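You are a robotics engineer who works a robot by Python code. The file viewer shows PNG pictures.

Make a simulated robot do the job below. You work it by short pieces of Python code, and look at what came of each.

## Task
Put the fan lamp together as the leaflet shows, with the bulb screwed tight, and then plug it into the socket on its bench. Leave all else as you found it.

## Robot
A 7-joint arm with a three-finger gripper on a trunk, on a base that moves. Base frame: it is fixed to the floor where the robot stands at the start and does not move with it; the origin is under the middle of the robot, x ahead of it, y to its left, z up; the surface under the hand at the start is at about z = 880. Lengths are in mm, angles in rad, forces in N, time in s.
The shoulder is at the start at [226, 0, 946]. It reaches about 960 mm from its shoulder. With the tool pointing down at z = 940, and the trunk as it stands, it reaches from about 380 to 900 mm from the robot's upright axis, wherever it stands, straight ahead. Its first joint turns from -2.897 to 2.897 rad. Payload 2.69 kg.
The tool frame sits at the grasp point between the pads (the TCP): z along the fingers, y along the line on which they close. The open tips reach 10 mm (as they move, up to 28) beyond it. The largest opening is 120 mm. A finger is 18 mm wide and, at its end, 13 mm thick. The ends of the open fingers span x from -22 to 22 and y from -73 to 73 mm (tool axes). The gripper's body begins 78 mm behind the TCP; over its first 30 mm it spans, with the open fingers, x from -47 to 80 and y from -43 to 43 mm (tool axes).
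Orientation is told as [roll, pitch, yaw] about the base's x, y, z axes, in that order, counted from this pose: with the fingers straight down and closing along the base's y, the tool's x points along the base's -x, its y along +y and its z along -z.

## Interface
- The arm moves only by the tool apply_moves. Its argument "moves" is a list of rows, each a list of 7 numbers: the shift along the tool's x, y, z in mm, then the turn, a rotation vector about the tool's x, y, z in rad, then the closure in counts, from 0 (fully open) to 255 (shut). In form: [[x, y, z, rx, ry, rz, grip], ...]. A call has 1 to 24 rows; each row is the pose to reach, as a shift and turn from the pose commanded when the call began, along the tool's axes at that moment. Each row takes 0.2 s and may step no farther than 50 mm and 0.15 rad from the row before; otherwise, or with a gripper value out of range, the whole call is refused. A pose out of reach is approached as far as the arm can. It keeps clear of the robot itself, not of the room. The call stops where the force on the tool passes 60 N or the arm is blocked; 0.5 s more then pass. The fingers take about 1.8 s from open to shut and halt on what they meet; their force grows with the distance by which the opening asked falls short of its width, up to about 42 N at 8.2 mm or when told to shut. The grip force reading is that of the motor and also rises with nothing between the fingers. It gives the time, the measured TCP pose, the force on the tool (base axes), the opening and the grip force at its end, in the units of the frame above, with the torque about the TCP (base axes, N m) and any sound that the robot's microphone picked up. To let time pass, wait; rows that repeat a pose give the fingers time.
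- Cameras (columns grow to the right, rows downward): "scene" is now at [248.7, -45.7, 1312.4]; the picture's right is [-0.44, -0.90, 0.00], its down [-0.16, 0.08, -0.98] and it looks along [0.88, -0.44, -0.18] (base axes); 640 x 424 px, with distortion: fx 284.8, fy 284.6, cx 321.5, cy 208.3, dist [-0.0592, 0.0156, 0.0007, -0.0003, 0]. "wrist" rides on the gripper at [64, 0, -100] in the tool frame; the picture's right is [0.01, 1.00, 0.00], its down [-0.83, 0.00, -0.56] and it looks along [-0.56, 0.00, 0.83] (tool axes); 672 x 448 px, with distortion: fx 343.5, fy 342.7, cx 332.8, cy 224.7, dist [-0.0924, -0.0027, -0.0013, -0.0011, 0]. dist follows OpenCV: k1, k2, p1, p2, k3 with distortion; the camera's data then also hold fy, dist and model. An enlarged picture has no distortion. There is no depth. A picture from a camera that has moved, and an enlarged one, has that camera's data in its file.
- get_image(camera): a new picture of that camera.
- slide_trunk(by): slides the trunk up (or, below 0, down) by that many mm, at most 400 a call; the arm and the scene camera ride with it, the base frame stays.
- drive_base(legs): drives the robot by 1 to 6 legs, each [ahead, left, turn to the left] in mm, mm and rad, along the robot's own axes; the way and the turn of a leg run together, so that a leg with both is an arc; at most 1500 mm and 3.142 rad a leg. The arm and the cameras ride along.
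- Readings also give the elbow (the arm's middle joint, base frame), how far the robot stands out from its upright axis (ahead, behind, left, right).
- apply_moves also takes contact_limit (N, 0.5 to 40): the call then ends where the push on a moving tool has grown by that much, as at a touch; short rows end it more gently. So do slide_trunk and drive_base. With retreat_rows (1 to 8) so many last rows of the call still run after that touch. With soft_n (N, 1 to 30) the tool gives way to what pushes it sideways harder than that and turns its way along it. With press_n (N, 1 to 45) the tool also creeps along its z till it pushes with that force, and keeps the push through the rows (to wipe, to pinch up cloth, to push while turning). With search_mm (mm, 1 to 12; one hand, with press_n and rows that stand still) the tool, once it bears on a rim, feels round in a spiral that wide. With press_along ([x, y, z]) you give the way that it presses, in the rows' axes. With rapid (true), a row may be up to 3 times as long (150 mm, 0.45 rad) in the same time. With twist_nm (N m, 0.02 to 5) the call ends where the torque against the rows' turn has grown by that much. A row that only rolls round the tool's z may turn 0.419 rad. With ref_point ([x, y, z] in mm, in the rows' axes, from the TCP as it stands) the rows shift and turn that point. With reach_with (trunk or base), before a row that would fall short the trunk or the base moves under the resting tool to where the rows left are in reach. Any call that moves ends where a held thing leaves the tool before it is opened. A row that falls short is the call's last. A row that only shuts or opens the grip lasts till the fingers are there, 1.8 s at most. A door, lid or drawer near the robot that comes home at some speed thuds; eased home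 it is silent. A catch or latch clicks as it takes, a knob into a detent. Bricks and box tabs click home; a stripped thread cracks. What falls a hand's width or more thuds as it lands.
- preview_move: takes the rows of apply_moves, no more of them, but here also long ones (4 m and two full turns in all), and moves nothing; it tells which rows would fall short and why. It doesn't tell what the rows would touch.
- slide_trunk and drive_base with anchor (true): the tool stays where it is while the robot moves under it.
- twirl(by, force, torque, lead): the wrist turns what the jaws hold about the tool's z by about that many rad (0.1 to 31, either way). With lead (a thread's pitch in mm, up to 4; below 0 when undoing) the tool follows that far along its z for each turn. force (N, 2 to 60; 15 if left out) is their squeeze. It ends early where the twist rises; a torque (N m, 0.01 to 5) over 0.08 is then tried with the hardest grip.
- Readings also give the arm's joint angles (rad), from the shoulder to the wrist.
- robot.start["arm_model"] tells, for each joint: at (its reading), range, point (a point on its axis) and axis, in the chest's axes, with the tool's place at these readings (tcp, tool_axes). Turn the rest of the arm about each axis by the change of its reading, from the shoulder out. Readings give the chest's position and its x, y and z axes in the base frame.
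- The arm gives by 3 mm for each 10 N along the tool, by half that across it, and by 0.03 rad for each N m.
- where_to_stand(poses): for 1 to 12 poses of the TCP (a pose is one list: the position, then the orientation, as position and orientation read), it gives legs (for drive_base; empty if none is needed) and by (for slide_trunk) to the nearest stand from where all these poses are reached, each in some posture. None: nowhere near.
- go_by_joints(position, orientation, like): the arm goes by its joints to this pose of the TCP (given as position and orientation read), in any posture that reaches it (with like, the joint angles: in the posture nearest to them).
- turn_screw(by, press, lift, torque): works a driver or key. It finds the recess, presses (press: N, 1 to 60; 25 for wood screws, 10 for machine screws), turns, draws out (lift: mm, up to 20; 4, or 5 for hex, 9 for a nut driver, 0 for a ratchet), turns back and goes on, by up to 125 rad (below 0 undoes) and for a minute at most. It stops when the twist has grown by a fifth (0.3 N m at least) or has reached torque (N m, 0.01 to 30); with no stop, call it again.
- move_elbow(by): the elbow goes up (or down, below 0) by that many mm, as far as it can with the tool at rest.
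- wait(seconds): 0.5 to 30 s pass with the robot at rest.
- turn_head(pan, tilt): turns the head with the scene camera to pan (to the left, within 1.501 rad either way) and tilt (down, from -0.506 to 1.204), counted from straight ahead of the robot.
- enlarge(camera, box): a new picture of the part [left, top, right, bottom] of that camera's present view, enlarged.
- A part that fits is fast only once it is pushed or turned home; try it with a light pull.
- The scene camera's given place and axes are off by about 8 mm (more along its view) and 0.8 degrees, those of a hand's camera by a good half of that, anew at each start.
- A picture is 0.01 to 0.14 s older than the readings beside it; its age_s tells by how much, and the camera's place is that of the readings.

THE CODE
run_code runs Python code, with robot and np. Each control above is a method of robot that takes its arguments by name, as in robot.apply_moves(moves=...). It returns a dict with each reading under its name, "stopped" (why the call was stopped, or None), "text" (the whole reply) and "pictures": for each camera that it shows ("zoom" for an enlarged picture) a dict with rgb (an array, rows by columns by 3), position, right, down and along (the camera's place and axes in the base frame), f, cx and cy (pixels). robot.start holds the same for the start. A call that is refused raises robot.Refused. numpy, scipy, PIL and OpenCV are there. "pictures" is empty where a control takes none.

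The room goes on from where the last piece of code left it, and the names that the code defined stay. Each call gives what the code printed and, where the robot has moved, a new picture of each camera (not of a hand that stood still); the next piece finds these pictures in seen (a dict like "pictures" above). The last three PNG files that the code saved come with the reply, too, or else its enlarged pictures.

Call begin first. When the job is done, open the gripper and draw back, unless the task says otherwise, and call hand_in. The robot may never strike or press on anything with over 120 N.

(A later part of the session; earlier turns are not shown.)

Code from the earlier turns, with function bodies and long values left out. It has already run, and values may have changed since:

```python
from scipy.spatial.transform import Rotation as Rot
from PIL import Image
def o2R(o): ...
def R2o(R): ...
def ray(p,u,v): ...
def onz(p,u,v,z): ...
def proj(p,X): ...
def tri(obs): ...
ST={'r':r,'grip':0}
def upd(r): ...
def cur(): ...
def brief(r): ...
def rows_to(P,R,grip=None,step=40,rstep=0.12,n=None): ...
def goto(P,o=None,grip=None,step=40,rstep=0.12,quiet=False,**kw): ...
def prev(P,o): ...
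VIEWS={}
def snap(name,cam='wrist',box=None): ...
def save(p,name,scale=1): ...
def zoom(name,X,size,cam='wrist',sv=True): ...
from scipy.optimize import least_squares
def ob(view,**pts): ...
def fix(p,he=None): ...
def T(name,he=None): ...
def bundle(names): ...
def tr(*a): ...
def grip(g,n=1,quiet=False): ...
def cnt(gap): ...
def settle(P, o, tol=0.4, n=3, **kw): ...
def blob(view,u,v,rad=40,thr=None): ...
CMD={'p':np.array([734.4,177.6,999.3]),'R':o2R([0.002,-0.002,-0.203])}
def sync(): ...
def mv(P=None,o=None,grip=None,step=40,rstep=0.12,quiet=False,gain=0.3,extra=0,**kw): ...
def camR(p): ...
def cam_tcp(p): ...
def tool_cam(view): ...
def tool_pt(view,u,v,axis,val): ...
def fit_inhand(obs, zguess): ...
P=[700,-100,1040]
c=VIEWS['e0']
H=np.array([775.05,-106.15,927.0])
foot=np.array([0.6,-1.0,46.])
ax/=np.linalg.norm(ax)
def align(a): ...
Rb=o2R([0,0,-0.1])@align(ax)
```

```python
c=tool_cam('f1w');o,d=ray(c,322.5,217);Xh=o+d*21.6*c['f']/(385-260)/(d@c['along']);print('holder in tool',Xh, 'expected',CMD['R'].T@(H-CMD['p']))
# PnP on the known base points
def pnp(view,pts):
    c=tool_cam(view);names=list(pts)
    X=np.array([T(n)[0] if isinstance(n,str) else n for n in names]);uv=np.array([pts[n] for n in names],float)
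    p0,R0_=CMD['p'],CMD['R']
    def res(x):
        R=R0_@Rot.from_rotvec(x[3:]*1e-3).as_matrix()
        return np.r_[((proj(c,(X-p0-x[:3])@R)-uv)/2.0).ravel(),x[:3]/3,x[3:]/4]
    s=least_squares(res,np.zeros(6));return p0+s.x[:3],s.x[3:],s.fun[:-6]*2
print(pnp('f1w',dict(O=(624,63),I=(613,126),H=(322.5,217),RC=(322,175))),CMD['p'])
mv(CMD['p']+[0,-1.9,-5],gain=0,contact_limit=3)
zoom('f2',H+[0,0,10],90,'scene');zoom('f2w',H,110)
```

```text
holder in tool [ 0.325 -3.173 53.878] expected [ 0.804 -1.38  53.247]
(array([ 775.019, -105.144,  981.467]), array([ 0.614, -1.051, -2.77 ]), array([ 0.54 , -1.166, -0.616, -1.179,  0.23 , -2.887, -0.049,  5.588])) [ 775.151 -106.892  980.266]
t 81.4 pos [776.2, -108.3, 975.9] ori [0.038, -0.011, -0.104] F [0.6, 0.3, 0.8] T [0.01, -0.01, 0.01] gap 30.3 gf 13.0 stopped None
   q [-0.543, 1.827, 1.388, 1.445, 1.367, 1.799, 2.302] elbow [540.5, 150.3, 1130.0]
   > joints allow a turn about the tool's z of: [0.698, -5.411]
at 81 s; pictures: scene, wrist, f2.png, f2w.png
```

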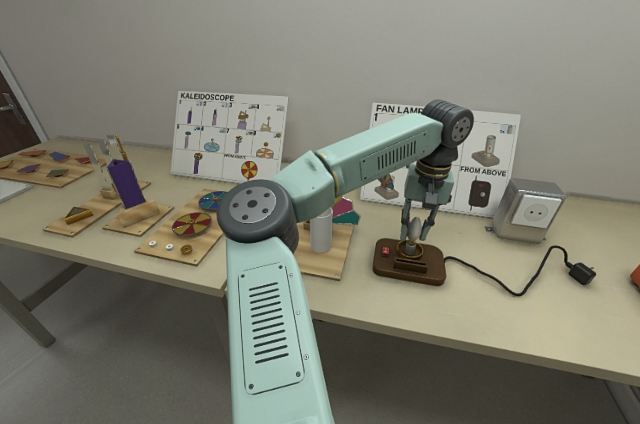

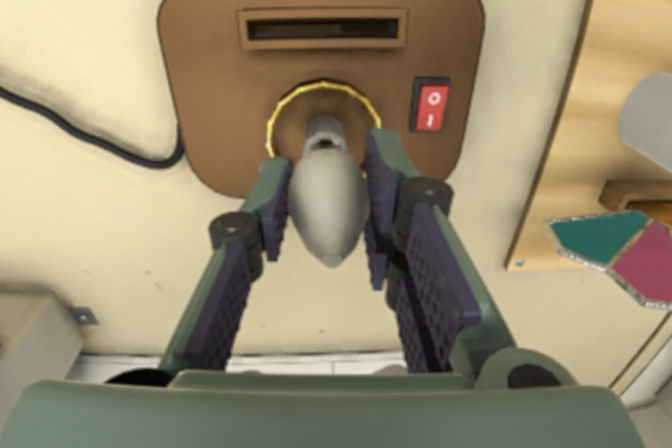

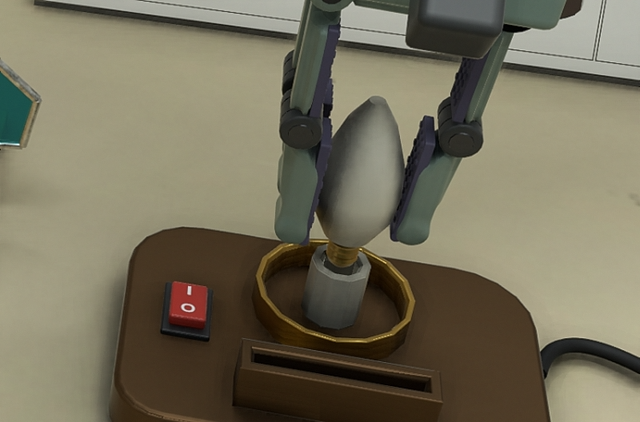

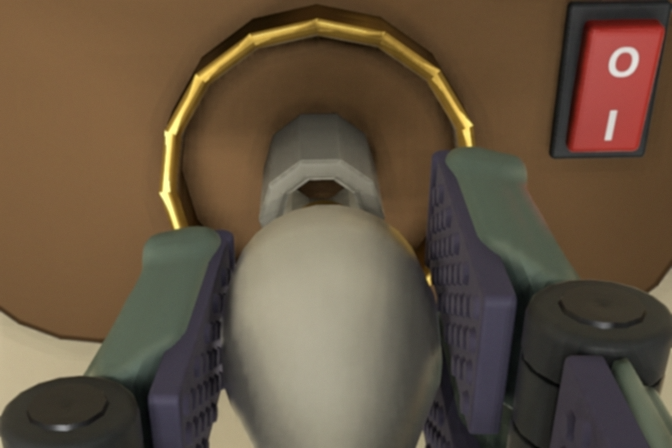

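```python
print(CMD['p'])
r=mv(CMD['p']+[0,0,-18],gain=0,contact_limit=3,step=1.5)
r=upd(robot.wait(seconds=0.6));brief(r)
zoom('f3',H+[0,0,10],90,'scene');zoom('f3w',H,110)
```

```text
[ 775.151 -108.792  975.266]
t 83.0 pos [774.6, -108.5, 972.6] ori [0.038, -0.011, -0.104] F [-1.0, 1.2, 0.5] T [0.01, 0.0, 0.01] gap 30.3 gf 13.4 stopped stopped in row 5: the force on the tool changed by as much as was asked; the commanded pose now lies on the row's line, as far along as the tool got
   q [-0.545, 1.822, 1.393, 1.454, 1.372, 1.792, 2.297] elbow [542.7, 149.5, 1126.9]
   > joints allow a turn about the tool's z of: [0.698, -5.411]
   > stopped in row 5: the force on the tool changed by as much as was asked; the commanded pose now lies on the row's line, as far along as the tool got
t 83.6 pos [774.8, -108.5, 972.6] ori [0.037, -0.006, -0.105] F [-3.1, 1.8, 0.5] T [0.04, 0.09, 0.01] gap 30.3 gf 12.5 stopped None
   q [-0.541, 1.822, 1.395, 1.449, 1.37, 1.796, 2.299] elbow [539.9, 150.8, 1126.6]
   > mean force: [-1.5, 1.73, 0.09]
at 84 s; pictures: scene, wrist, f3.png, f3w.png
```

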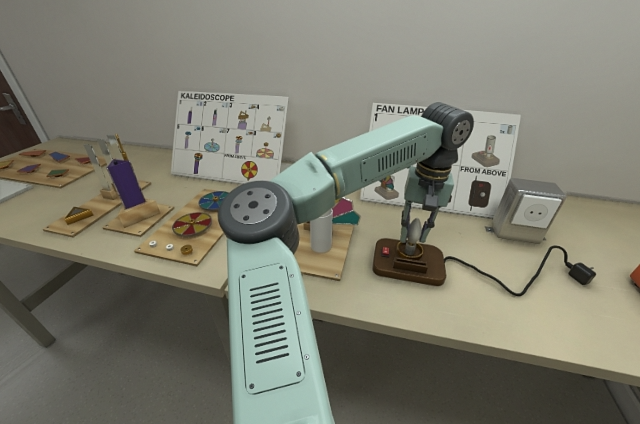

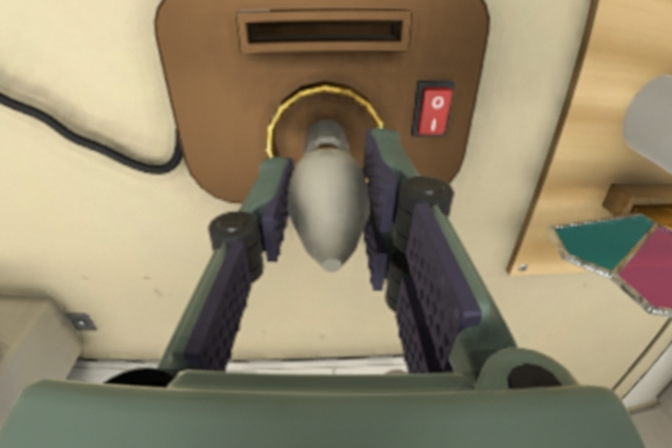

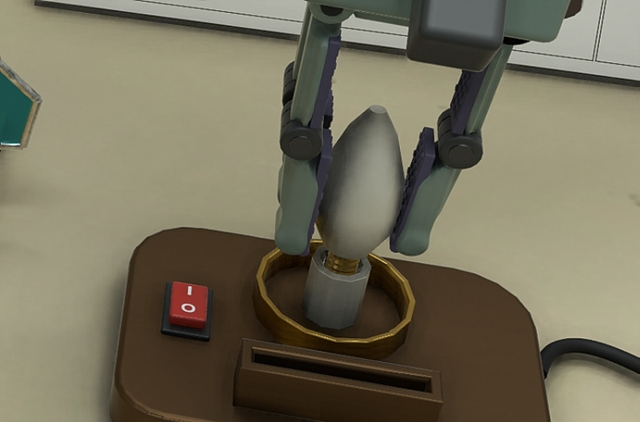

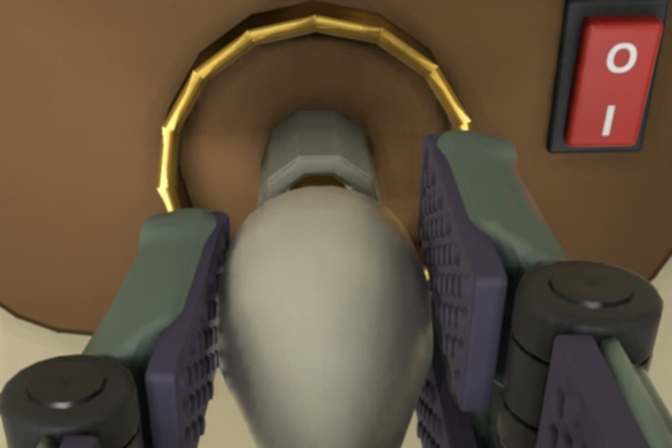

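```python
r=mv(CMD['p']+[-0.7,0.7,0],gain=0,extra=4)
r=mv(CMD['p']+[0,0,-10],gain=0,contact_limit=4,step=0.8)
r=upd(robot.wait(seconds=0.8));brief(r)
zoom('f4',H+[0,0,10],90,'scene');zoom('f4w',H,110)
```

```text
t 84.7 pos [774.7, -108.5, 972.6] ori [0.038, -0.011, -0.104] F [-0.6, 0.6, 0.2] T [0.06, 0.03, -0.01] gap 30.3 gf 12.8 stopped None
   q [-0.545, 1.822, 1.393, 1.454, 1.37, 1.792, 2.297] elbow [539.4, 148.5, 1124.7]
   > mean force: [-0.84, 0.79, -0.18]
   > joints allow a turn about the tool's z of: [0.698, -5.411]
t 85.9 pos [774.6, -108.5, 972.6] ori [0.038, -0.013, -0.104] F [-0.3, 0.1, 0.8] T [0.03, 0.0, -0.01] gap 30.3 gf 12.5 stopped stopped in row 3: the force on the tool changed by as much as was asked; the commanded pose now lies on the row's line, as far along as the tool got
   q [-0.545, 1.822, 1.391, 1.454, 1.372, 1.792, 2.297] elbow [539.4, 148.5, 1124.7]
   > joints allow a turn about the tool's z of: [0.698, -5.411]
   > stopped in row 3: the force on the tool changed by as much as was asked; the commanded pose now lies on the row's line, as far along as the tool got
t 86.7 pos [774.6, -108.5, 972.6] ori [0.038, -0.013, -0.104] F [-0.4, 0.4, 0.5] T [0.02, -0.03, -0.03] gap 30.3 gf 12.7 stopped None
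   q [-0.545, 1.822, 1.391, 1.454, 1.372, 1.792, 2.297] elbow [539.4, 148.5, 1124.7]
   > mean force: [0.01, 0.16, 0.19]
at 87 s; pictures: scene, wrist, f4.png, f4w.png
```

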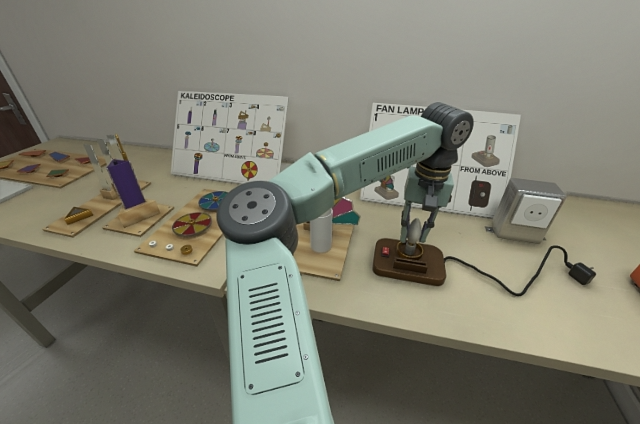

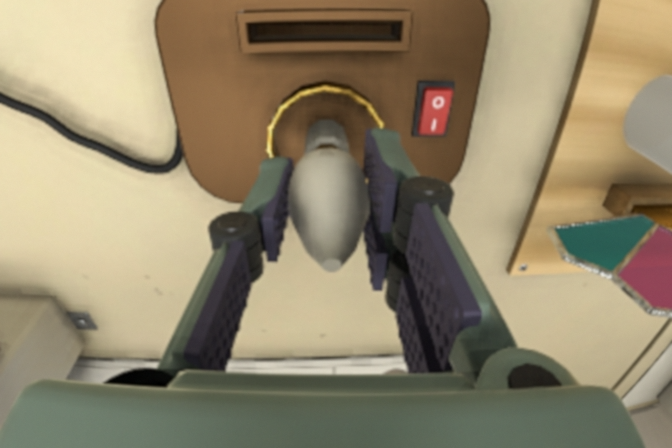

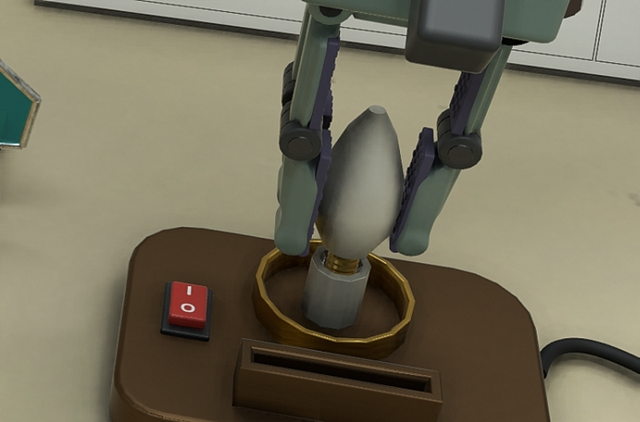

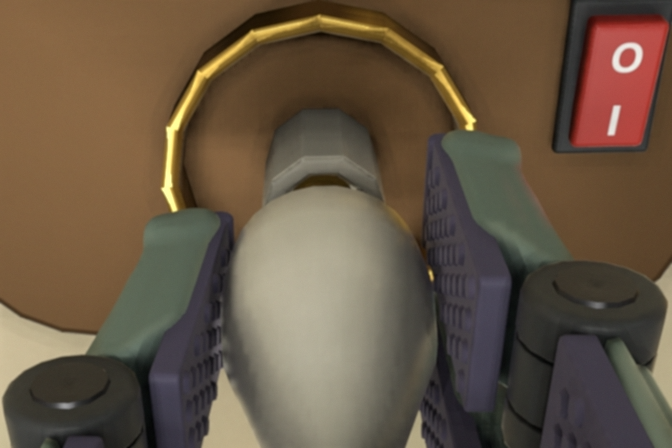

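```python
def turn_about(axis_xy,ang,dz=0,rstep=0.1,**kw):
    # ang>0: clockwise seen from above, about a vertical axis
    n=max(1,int(np.ceil(abs(ang)/rstep)));p,Rc=CMD['p'],CMD['R'];rows=[]
    c=np.array([axis_xy[0],axis_xy[1],0.])
    for i in range(1,n+1):
        Q=Rot.from_rotvec([0,0,-ang*i/n]).as_matrix()
        P=c+Q@(p-c)+[0,0,dz*i/n];R=Q@Rc
        rv=Rc.T@np.array([0,0,-ang*i/n])
        rows.append([*map(float,Rc.T@(P-p)),*map(float,rv),ST['grip']])
    r=upd(robot.apply_moves(moves=rows,**kw))
    if r['stopped'] or 'out of reach' in r['text'] or kw.get('press_n') or kw.get('soft_n'): sync()
    else: CMD['p'],CMD['R']=P,R
    brief(r);return r
axy=(CMD['p']+CMD['R']@foot)[:2];print(axy)
r=turn_about(axy,0.55,dz=-0.5,twist_nm=0.15)
r=upd(robot.wait(seconds=0.8));brief(r)
r=mv(CMD['p']+[0,0,4],gain=0,contact_limit=3,step=0.5)
r=upd(robot.wait(seconds=0.8));brief(r)
zoom('f5',H+[0,0,10],90,'scene')
```

```text
[ 774.676 -107.756]
t 88.2 pos [774.1, -109.2, 972.5] ori [0.045, -0.013, -0.655] F [1.1, -0.2, 2.9] T [0.01, -0.03, 0.02] gap 30.3 gf 12.6 stopped None
   q [-0.555, 1.798, 1.361, 1.48, 1.407, 1.796, 2.833] elbow [544.4, 153.5, 1118.3]
   > joints allow a turn about the tool's z of: [0.175, -5.934]
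t 89.0 pos [774.1, -109.2, 972.5] ori [0.045, -0.013, -0.655] F [0.9, -1.2, 3.0] T [0.01, -0.07, -0.02] gap 30.3 gf 13.0 stopped None
   q [-0.555, 1.798, 1.361, 1.48, 1.407, 1.798, 2.833] elbow [544.4, 153.5, 1118.3]
   > mean force: [0.29, -0.78, 2.37]
t 90.9 pos [774.7, -109.4, 973.8] ori [0.045, -0.01, -0.651] F [0.3, 0.0, -0.2] T [0.0, 0.01, 0.02] gap 30.3 gf 12.4 stopped None
   q [-0.552, 1.803, 1.36, 1.475, 1.401, 1.803, 2.833] elbow [539.7, 154.4, 1121.6]
   > joints allow a turn about the tool's z of: [0.175, -5.934]
t 91.7 pos [774.7, -109.4, 973.7] ori [0.045, -0.01, -0.651] F [0.3, 0.2, -0.3] T [0.01, 0.0, 0.02] gap 30.3 gf 12.7 stopped None
   q [-0.552, 1.803, 1.36, 1.475, 1.403, 1.803, 2.833] elbow [539.7, 154.4, 1121.6]
   > mean force: [-0.28, -0.28, -0.1]
at 92 s; pictures: scene, wrist, f5.png
```

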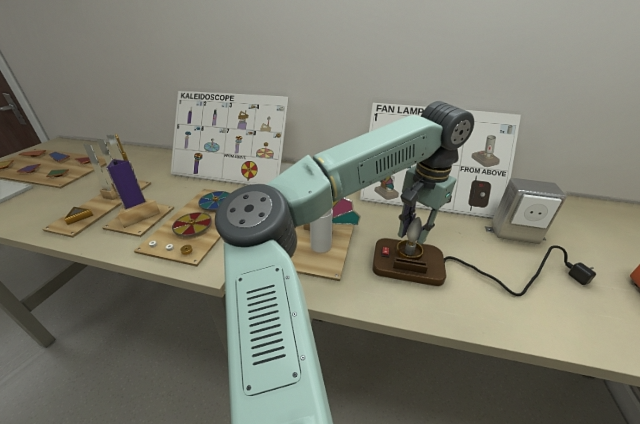

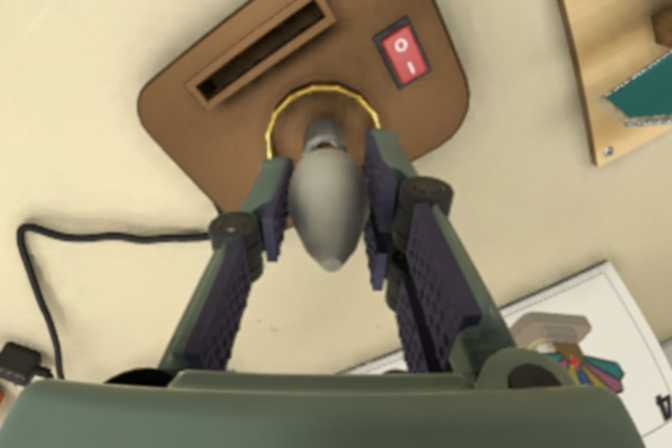

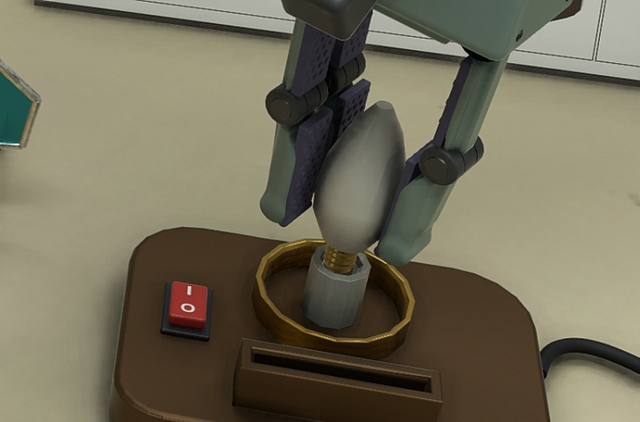

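```python
mv(CMD['p']+[0,0,25],gain=0.2,quiet=True)
mv(grip=cnt(25),gain=0,extra=2)
P=np.array([775.05,-106.15,1000])
YW=(-0.65,0.45,2.3,3.6)
for i,yw in enumerate(YW):
    mv(P,[0,0,yw],gain=0.15,extra=2,quiet=True);print(ST['r']['position'],ST['r']['orientation'],CMD['p'])
    snap('h%d'%i,'scene',[365,188,472,258]);snap('hw%d'%i)
def mosaic(names,fn,crop=None,scale=1):
    ims=[VIEWS[n]['rgb'] if crop is None else VIEWS[n]['rgb'][crop[1]:crop[3],crop[0]:crop[2]] for n in names]
    im=Image.fromarray(np.hstack(ims))
    if scale!=1: im=im.resize((im.width*scale,im.height*scale),Image.BICUBIC)
    im.save(fn)
mosaic(['h0','h1'],'m1.png',[200,60,440,400],2);mosaic(['h2','h3'],'m2.png',[200,60,440,400],2)
```

```text
t 93.3 pos [775.4, -108.1, 999.3] ori [0.045, -0.01, -0.651] F [-0.8, 0.8, 0.2] T [0.0, -0.01, 0.0] gap 30.3 gf 24.1 stopped None
   q [-0.539, 1.836, 1.337, 1.436, 1.379, 1.834, 2.847] elbow [540.1, 148.3, 1133.8]
   > mean force: [-0.02, 0.07, -0.19]
   > joints allow a turn about the tool's z of: [0.175, -5.934]
[776.4, -106.3, 998.9] [-0.001, 0.0, -0.649] [ 775.252 -106.172  999.835]
[774.8, -106.0, 998.6] [0.002, 0.003, 0.452] [ 775.012 -106.127  999.79 ]
[774.8, -105.7, 998.6] [-0.001, -0.003, 2.303] [ 775.012 -106.083  999.79 ]
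[774.4, -106.1, 999.0] [-0.003, -0.004, -2.683] [ 774.952 -106.142  999.85 ]
at 103 s; pictures: scene, wrist, m1.png, m2.png
```

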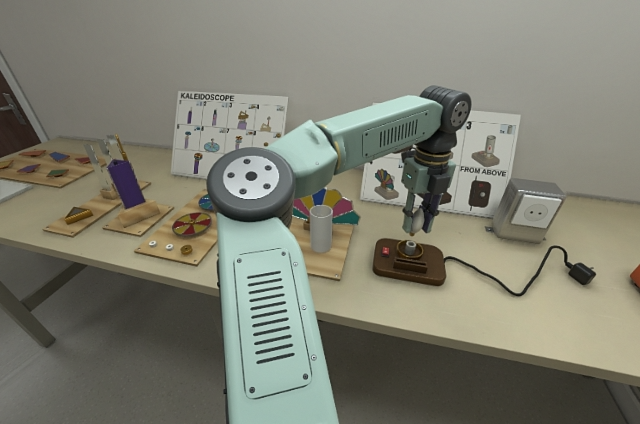

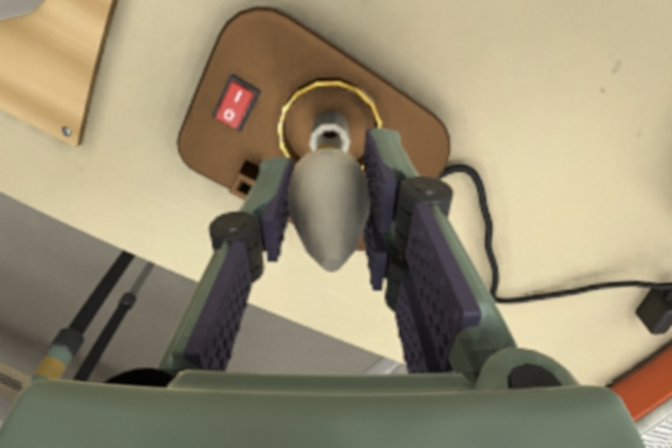

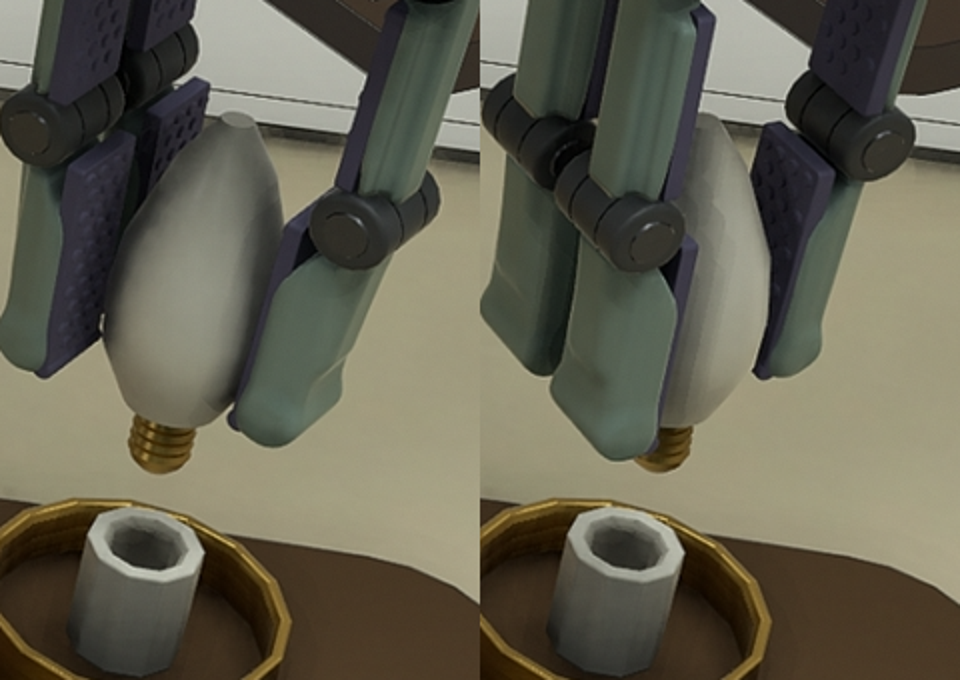

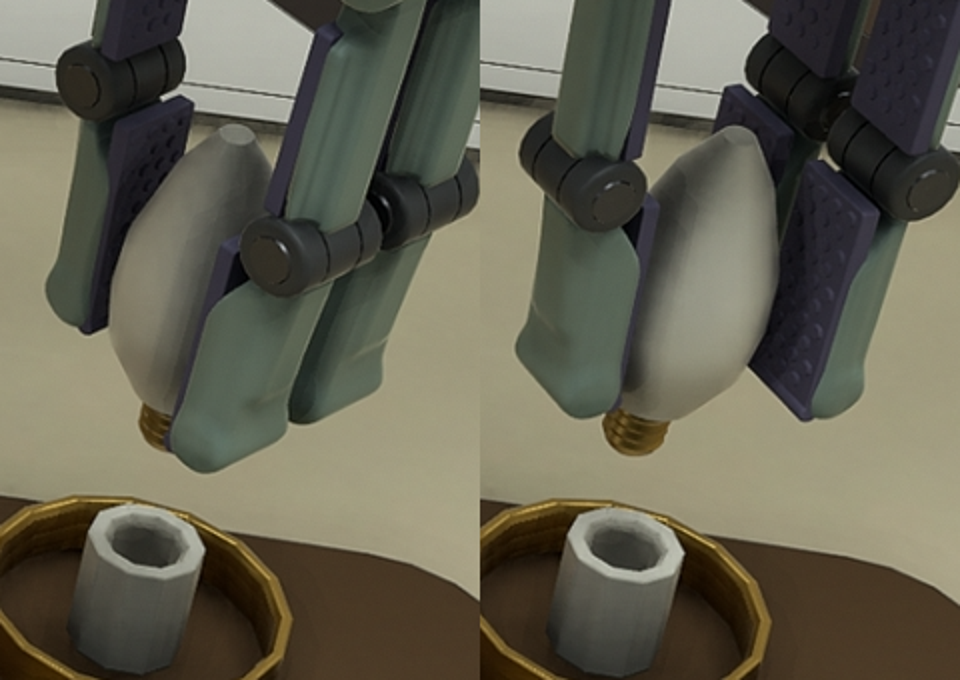

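```python
def m2u(x,y): return (200+(x%480)/2-0.25,60+y/2-0.25)
def fit2(obs,ref,z0):
    def res(x):
        out=[]
        for v,P,o,uv in obs:
            X=np.array(P)+o2R(o)@x[:3]+x[3:6]
            out+=list((proj(VIEWS[v],X)[0]-uv)/1.5)
        return np.r_[out,(x[2]-z0)/1.0,x[3:6]/8]
    s=least_squares(res,np.r_[0,0,z0,0,0,0]);return s.x,s.fun*1.5
P=[775.05,-106.15,999.5]
ft=fit2([('h%d'%i,P,[0,0,YW[i]],m2u(*uv)) for i,uv in enumerate([(160,452),(660,451),(168,432),(635,434)])],None,43);print(ft)
tp=fit2([('h%d'%i,P,[0,0,YW[i]],m2u(*uv)) for i,uv in enumerate([(238,120),(702,121),(237,135),(736,135)])],None,-31);print(tp)
c=VIEWS['h0']
print('holder seen',m2u(146,544),'pred with tip offset',proj(c,H+tp[0][3:]),'foot offset',proj(c,H+ft[0][3:]))
print('px/mm',c['f']/((H-c['position'])@c['along']))
```

```text
(array([ 2.72 , -1.034, 43.141, -9.377, -9.102, -8.999]), array([ 1.021, -0.294, -1.258, -0.347,  1.607, -0.181, -1.472,  0.645,
        0.211, -1.758, -1.707, -1.687]))
(array([ -2.697,   1.705, -30.835,  -9.175,  -9.123, -10.587]), array([ 0.036, -0.654,  0.007,  0.507, -0.026, -0.304, -0.112,  0.267,
        0.248, -1.72 , -1.711, -1.985]))
holder seen (272.75, 331.75) pred with tip offset [[267.742 341.626]] foot offset [[268.462 338.916]]
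px/mm 2.5426252474885267
at 103 s; pictures: none, as the robot has not moved
```

```python
ims=[]
for i in range(4):
    c=tool_cam('hw%d'%i);im=Image.fromarray(VIEWS['hw%d'%i]['rgb'][60:200,258:398]).resize((420,420),Image.BICUBIC)
    from PIL import ImageDraw
    d=ImageDraw.Draw(im)
    for z,rad,col in((999.5-927,10.8,'red'),(999.5-910,28.7,'cyan')):
        a=np.linspace(0,2*np.pi,40)
        uv=(proj(c,np.c_[rad*np.cos(a),rad*np.sin(a),np.full(40,z)])-[258,60]+0.5)*3
        d.line([tuple(x) for x in uv],fill=col)
    ims.append(np.array(im))
Image.fromarray(np.vstack([np.hstack(ims[:2]),np.hstack(ims[2:])])).save('m3.png')
```

```text
at 103 s; pictures: m3.png
```

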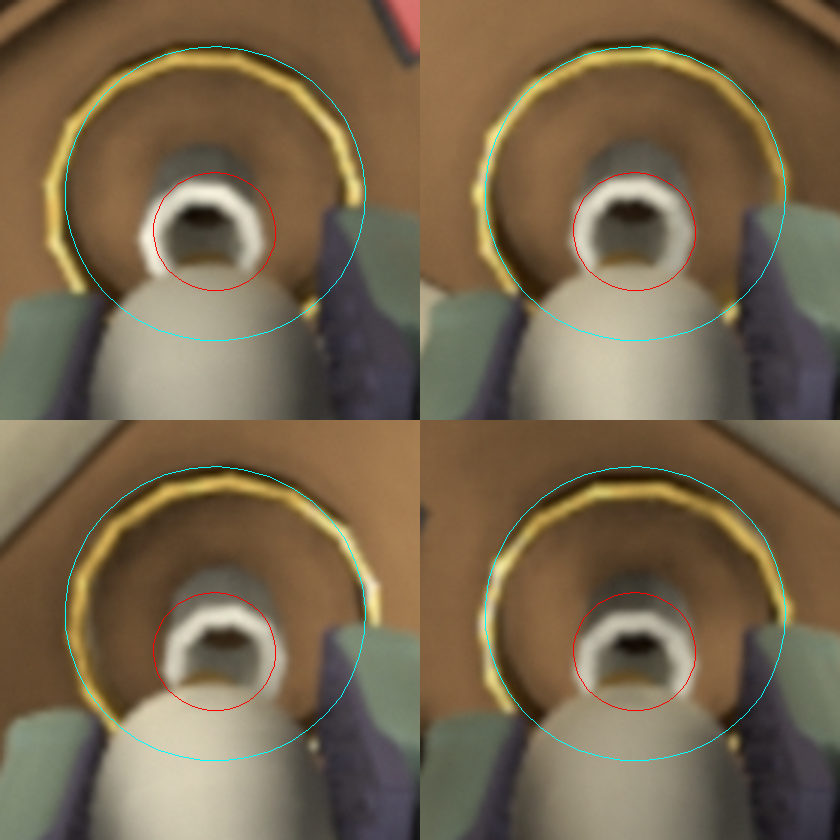

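```python
H=np.array([773.35,-107.25,929.5])
foot=np.array([2.95,-1.15,47.]);ax=np.array([0.073,-0.037,1.]);ax/=np.linalg.norm(ax)
Rb=o2R([0,0,3.75])@align(ax);print(R2o(Rb))
mv(H+[0,0,12]-Rb@foot,Rb,gain=0.0,extra=2)
zoom('i0',H+[0,0,10],90,'scene')
r=mv(H+[0,0,-12]-Rb@foot,Rb,gain=0,contact_limit=3,step=1.2)
r=upd(robot.wait(seconds=0.8));brief(r)
zoom('i1',H+[0,0,10],90,'scene');zoom('i1w',H,110)
```

```text
[ 0.037 -0.073 -2.535]
t 104.0 pos [773.8, -106.7, 988.3] ori [0.037, -0.073, -2.531] F [0.7, 0.3, 0.5] T [-0.02, -0.02, -0.02] gap 30.3 gf 23.6 stopped None
   q [-0.59, 1.972, 1.529, 1.403, 1.103, 1.646, -1.463] elbow [520.9, 153.3, 1175.0]
   > mean force: [0.08, -0.37, -0.18]
   > joints allow a turn about the tool's z of: [4.538, -1.571]
t 107.7 pos [774.6, -106.2, 968.9] ori [0.037, -0.072, -2.531] F [2.8, 1.9, -0.4] T [0.05, -0.03, 0.0] gap 30.3 gf 24.1 stopped stopped in row 16: the force on the tool changed by as much as was asked; the commanded pose now lies on the row's line, as far along as the tool got
   q [-0.595, 1.951, 1.546, 1.429, 1.122, 1.616, -1.47] elbow [521.1, 160.0, 1166.9]
   > joints allow a turn about the tool's z of: [4.538, -1.571]
   > stopped in row 16: the force on the tool changed by as much as was asked; the commanded pose now lies on the row's line, as far along as the tool got
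t 108.5 pos [774.6, -106.2, 968.9] ori [0.037, -0.072, -2.531] F [2.9, 1.4, 0.3] T [0.02, -0.02, -0.01] gap 30.3 gf 23.8 stopped None
   q [-0.595, 1.951, 1.546, 1.429, 1.122, 1.616, -1.47] elbow [521.1, 160.0, 1166.9]
   > mean force: [2.93, 1.14, 0.21]
at 108 s; pictures: scene, wrist, i0.png, i1.png, i1w.png
```

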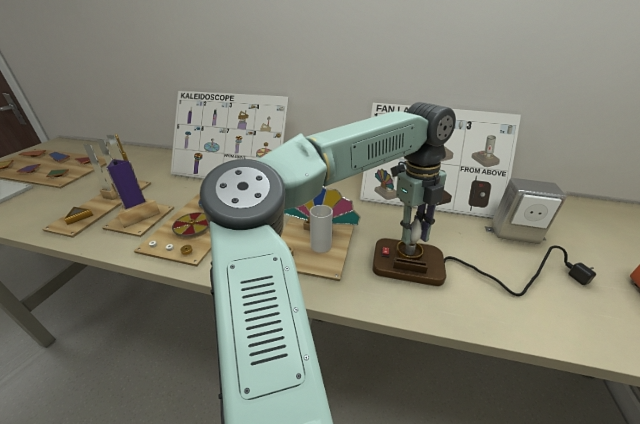

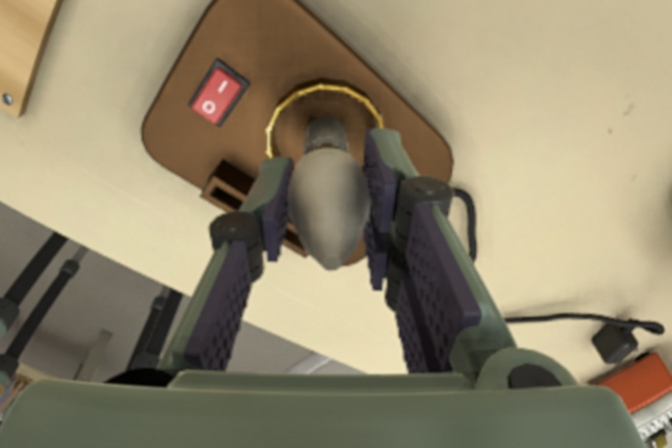

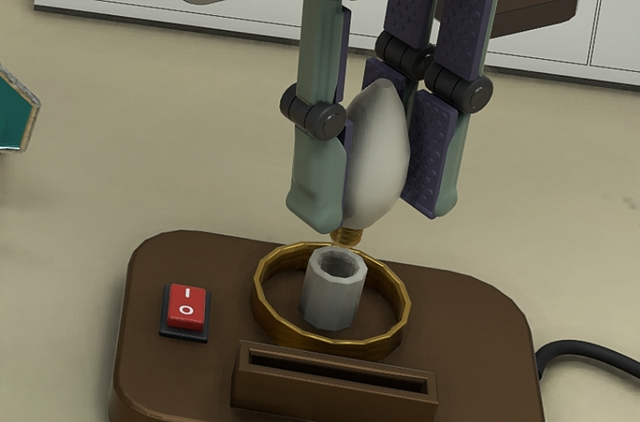

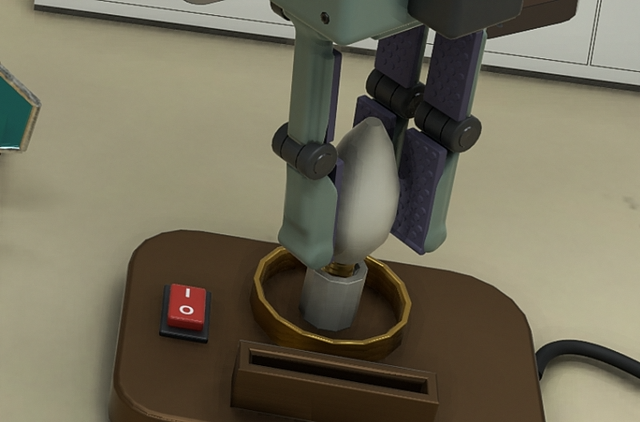

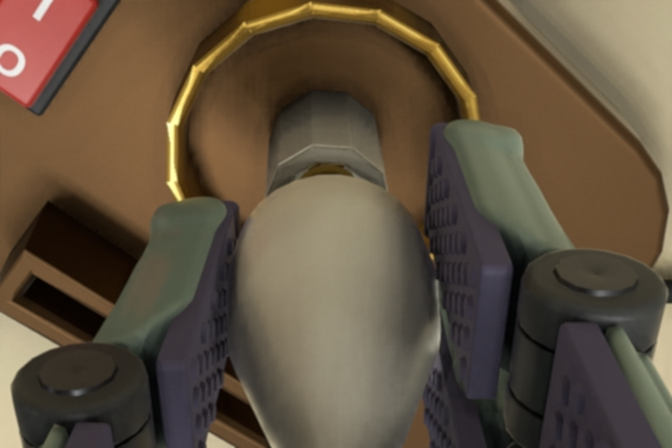

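```python
r=mv(CMD['p']+[0.6,0.3,0],gain=0,extra=4)
axy=(CMD['p']+CMD['R']@foot)[:2];print(axy,CMD['p'])
r=turn_about(axy,1.5,dz=0,rstep=0.08,twist_nm=0.2,press_n=3,press_along=[float(a) for a in CMD['R'].T@[0,0,-1.]])
r=upd(robot.wait(seconds=0.8));brief(r)
zoom('i2',H+[0,0,10],90,'scene')
```

```text
t 109.5 pos [774.6, -106.2, 968.9] ori [0.037, -0.072, -2.531] F [2.4, 1.0, -0.4] T [0.01, -0.03, 0.0] gap 30.3 gf 23.8 stopped None
   q [-0.595, 1.951, 1.546, 1.429, 1.122, 1.616, -1.47] elbow [521.1, 160.0, 1166.9]
   > mean force: [2.52, 0.84, 0.18]
   > joints allow a turn about the tool's z of: [4.538, -1.571]
[ 775.178 -106.635] [ 775.2 -105.9  968.9]
t 113.7 pos [774.4, -107.8, 969.9] ori [0.035, -0.07, 2.252] F [1.7, -0.4, 2.0] T [-0.02, -0.02, 0.0] gap 30.3 gf 24.1 stopped None
   q [-0.515, 1.862, 1.463, 1.368, 1.269, 1.799, -0.009] elbow [544.1, 139.6, 1137.6]
   > joints allow a turn about the tool's z of: [2.967, -3.142]
t 114.5 pos [774.4, -107.8, 969.9] ori [0.035, -0.07, 2.252] F [0.4, 0.5, 2.8] T [-0.03, 0.04, 0.04] gap 30.3 gf 24.1 stopped None
   q [-0.515, 1.862, 1.463, 1.368, 1.269, 1.799, -0.009] elbow [544.1, 139.6, 1137.6]
   > mean force: [0.77, -0.25, 3.02]
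at 115 s; pictures: scene, wrist, i2.png
```

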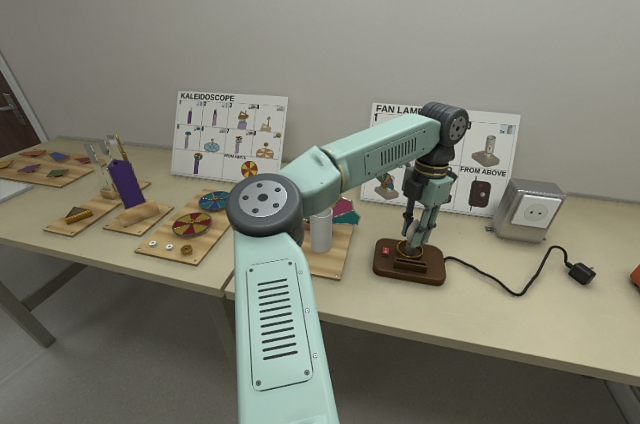

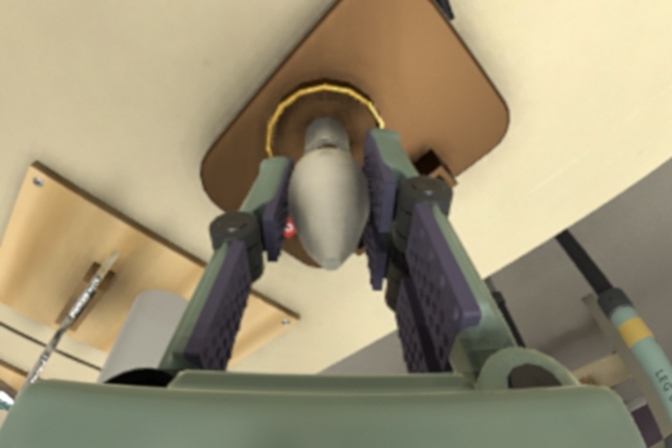

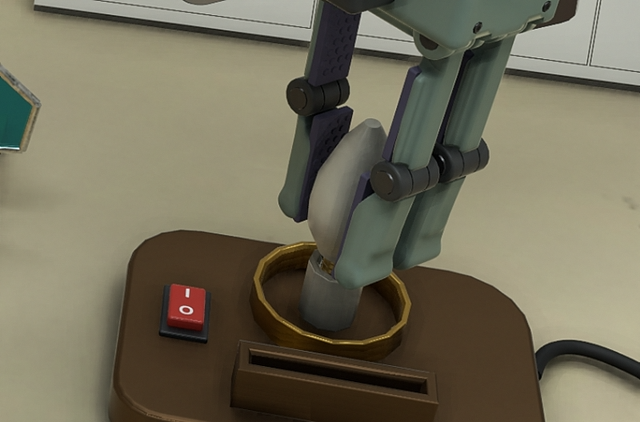

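```python
for k in range(2):
    axy=(CMD['p']+CMD['R']@foot)[:2];print(axy,CMD['p'])
    r=turn_about(axy,1.3,dz=0,rstep=0.08,twist_nm=0.2,press_n=3,press_along=[float(a) for a in CMD['R'].T@[0,0,-1.]])
    if r['stopped']: break
    zoom('i3%d'%k,H+[0,0,10],90,'scene')
r=upd(robot.wait(seconds=0.8));brief(r)
```

```text
[ 773.798 -107.844] [ 774.4 -107.8  969.9]
t 118.3 pos [773.5, -107.6, 969.0] ori [0.035, -0.071, 0.953] F [-0.5, -0.1, 2.5] T [-0.03, -0.04, 0.03] gap 30.3 gf 24.3 stopped None
   q [-0.525, 1.82, 1.398, 1.449, 1.395, 1.824, 1.23] elbow [542.9, 144.5, 1123.5]
   > joints allow a turn about the tool's z of: [1.745, -4.363]
[ 773.324 -106.993] [ 773.5 -107.6  969. ]
t 122.1 pos [772.5, -108.1, 968.3] ori [0.034, -0.068, -0.345] F [0.3, -0.3, 2.3] T [-0.01, -0.01, 0.03] gap 30.3 gf 23.6 stopped None
   q [-0.579, 1.761, 1.323, 1.534, 1.454, 1.787, 2.499] elbow [540.7, 166.6, 1109.9]
   > joints allow a turn about the tool's z of: [0.349, -5.585]
t 122.9 pos [772.5, -108.1, 968.3] ori [0.035, -0.069, -0.345] F [0.4, -0.3, 2.5] T [0.01, -0.02, -0.02] gap 30.3 gf 23.9 stopped None
   q [-0.579, 1.761, 1.323, 1.534, 1.456, 1.787, 2.499] elbow [540.7, 166.6, 1109.9]
   > mean force: [0.2, 0.05, 2.31]
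at 123 s; pictures: scene, wrist, i30.png, i31.png
```

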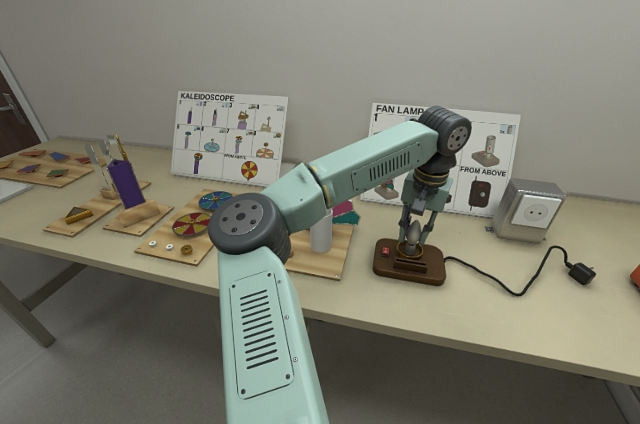

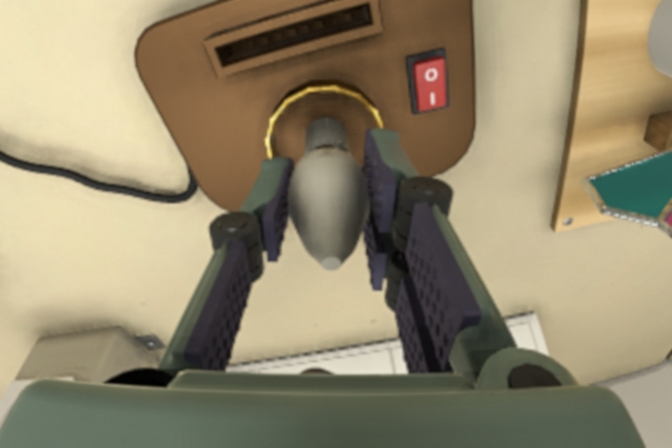

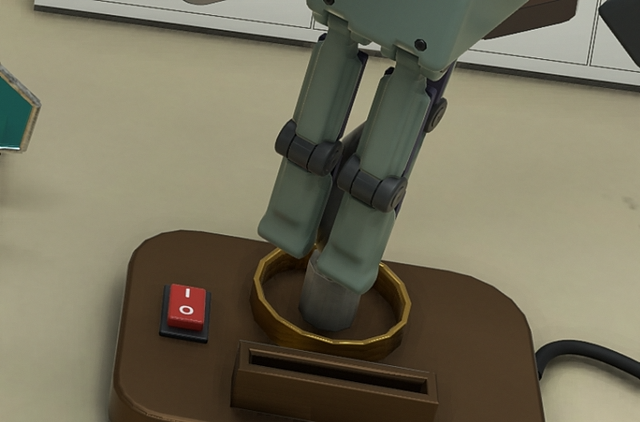

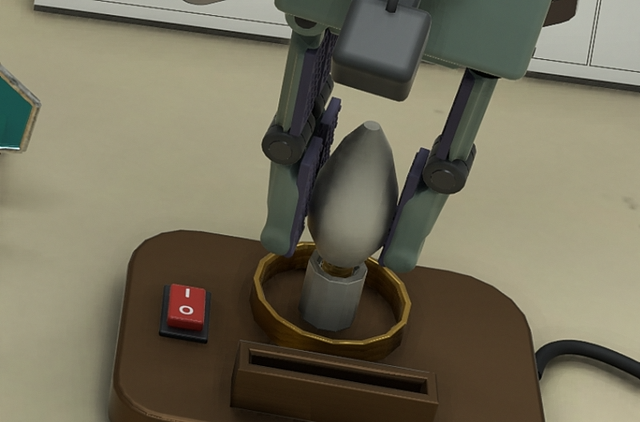

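```python
r=mv(CMD['p']+[0,0,6],gain=0,contact_limit=5.5,step=0.5)
r=upd(robot.wait(seconds=0.8));brief(r)
zoom('i4',H+[0,0,10],90,'scene')
```

```text
t 125.1 pos [772.6, -108.1, 968.3] ori [0.036, -0.067, -0.351] F [-1.0, 0.3, -0.1] T [0.05, 0.04, -0.03] gap 30.3 gf 24.2 stopped stopped in row 9: the force on the tool changed by as much as was asked; the commanded pose now lies on the row's line, as far along as the tool got
   q [-0.59, 1.806, 1.365, 1.534, 1.408, 1.744, 2.515] elbow [534.8, 168.3, 1120.9]
   > joints allow a turn about the tool's z of: [0.349, -5.585]
   > stopped in row 9: the force on the tool changed by as much as was asked; the commanded pose now lies on the row's line, as far along as the tool got
t 125.9 pos [772.5, -108.1, 968.3] ori [0.034, -0.069, -0.354] F [0.3, 0.3, -0.4] T [-0.04, 0.04, 0.03] gap 30.3 gf 23.8 stopped None
   q [-0.59, 1.806, 1.365, 1.534, 1.408, 1.744, 2.515] elbow [534.8, 168.3, 1120.9]
   > mean force: [-0.24, -0.06, -0.49]
at 126 s; pictures: scene, wrist, i4.png
```

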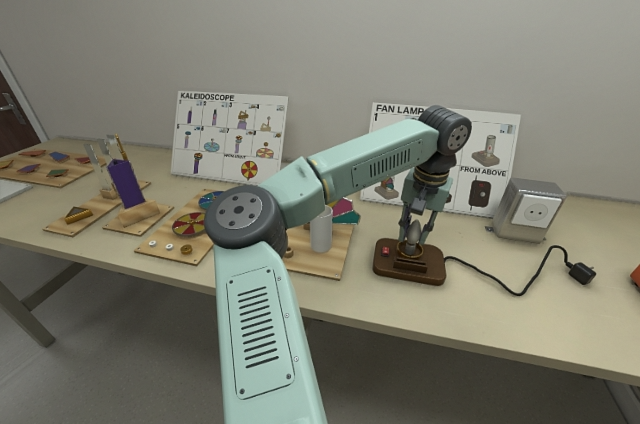

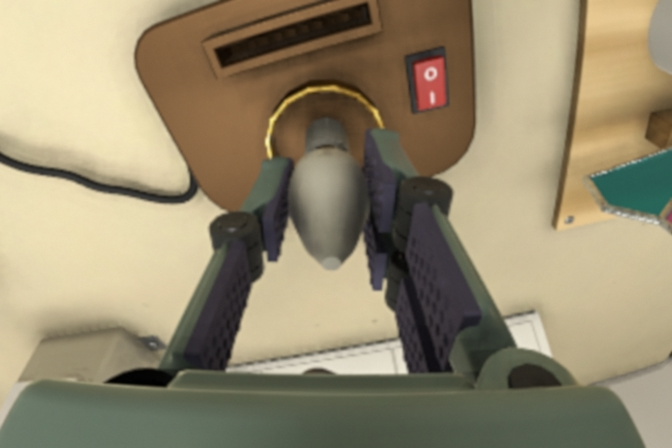

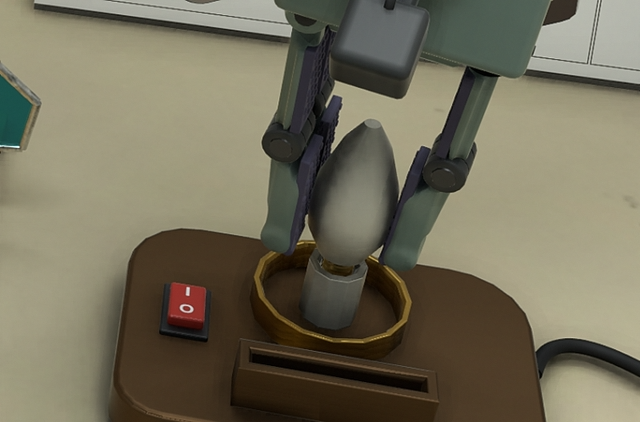

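```python
print((CMD['p']+CMD['R']@foot))
mv(grip=cnt(46),gain=0,extra=1,quiet=True)
mv([773.4,-107.1,967.5],[0,0,-0.2],gain=0.0,extra=2)
zoom('j0',H+[0,0,10],90,'scene');zoom('j0w',H+[0,0,35],110)
```

```text
[ 772.978 -107.661  921.197]
t 127.6 pos [775.0, -107.1, 968.2] ori [-0.005, -0.002, -0.202] F [-0.2, -0.4, 0.5] T [0.0, 0.04, 0.01] gap 46.3 gf 0.0 stopped None
   q [-0.562, 1.803, 1.377, 1.454, 1.354, 1.78, 2.403] elbow [542.0, 155.8, 1122.3]
   > mean force: [0.23, -0.08, -0.05]
   > joints allow a turn about the tool's z of: [0.524, -5.411]
at 128 s; pictures: scene, wrist, j0.png, j0w.png
```

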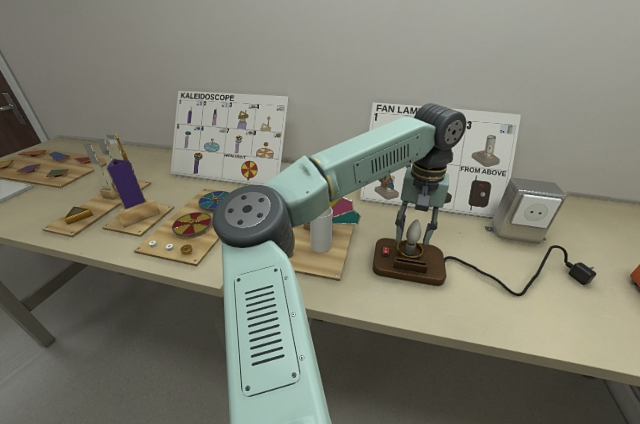

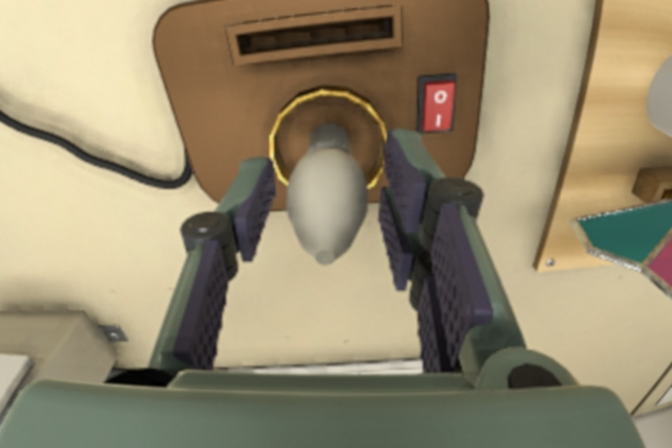

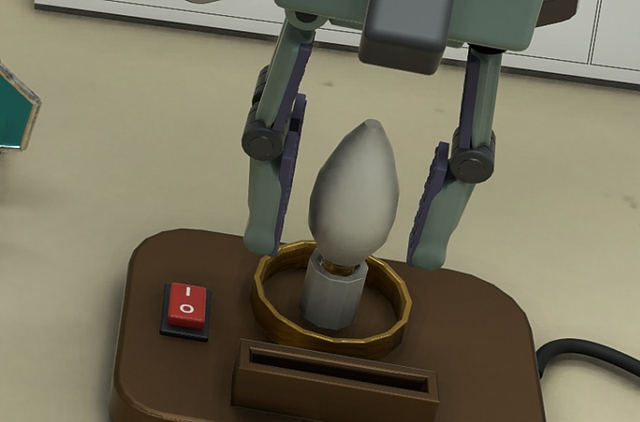

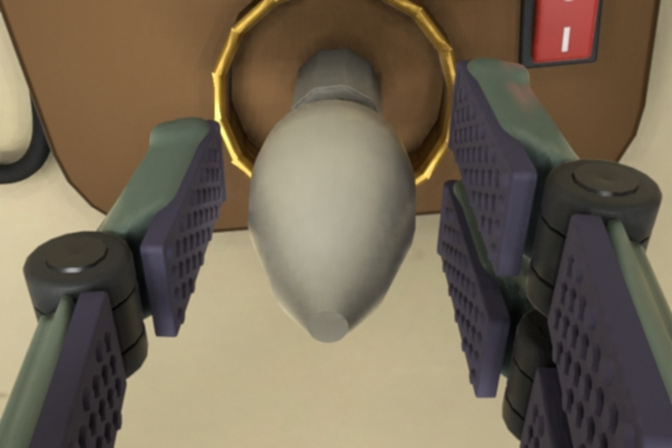

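```python
box=[270,170,390,290]
for i,yw in enumerate((-0.2,1.37,2.94)):
    mv([773.4,-107.1,967.5],[0,0,yw],gain=0.0,extra=2,quiet=True);print(ST['r']['position'],ST['r']['orientation'],ST['r']['force'])
    snap('k%d'%i,'wrist',[270,200,390,280])
mosaic(['k0','k1','k2'],'m1.png',[220,200,440,448],1)
```

```text
[775.0, -107.3, 968.3] [-0.005, -0.004, -0.204] [0.1, 0.0, -0.4]
[776.4, -107.1, 967.8] [0.001, 0.002, 1.374] [-0.3, -0.1, -0.4]
[775.0, -107.5, 968.0] [-0.001, -0.001, 2.94] [0.0, 0.7, 1.0]
at 135 s; pictures: scene, wrist, m1.png
```

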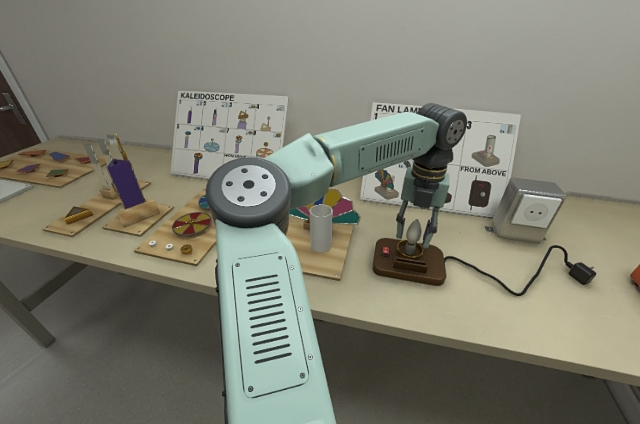

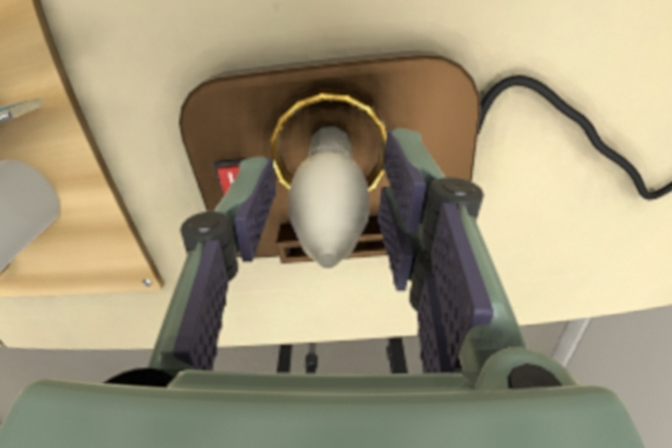

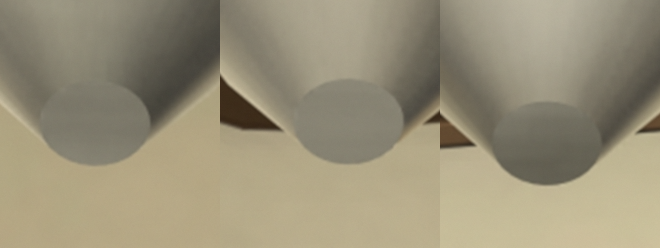

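```python
mv([772.5,-107.5,966.5],[0,0,2.94],gain=0.0,extra=2)
r=upd(robot.twirl(by=6.3,force=15,lead=2.5));brief(r);sync()
zoom('l0',H+[0,0,10],90,'scene')
```

```text
t 135.7 pos [774.3, -106.1, 968.0] ori [-0.003, -0.001, 2.939] F [-0.4, 0.3, -0.4] T [0.0, -0.03, -0.04] gap 46.3 gf 0.1 stopped None
   q [-0.578, 1.957, 1.546, 1.457, 1.192, 1.637, -0.695] elbow [523.2, 153.0, 1165.8]
   > mean force: [0.09, 0.45, 0.45]
   > joints allow a turn about the tool's z of: [3.665, -2.269]
t 153.9 pos [773.5, -108.2, 965.5] ori [0.003, 0.0, -0.221] F [0.4, -0.4, -0.4] T [0.03, -0.01, 0.0] gap 44.8 gf 0.1 stopped None
   q [-0.553, 1.772, 1.349, 1.459, 1.393, 1.812, 2.41] elbow [543.0, 154.0, 1106.6]
   > mean force: [0.02, 0.01, 0.12]
   > fingers rolled: 6.301
   > strokes: 3
at 154 s; pictures: scene, wrist, l0.png
```

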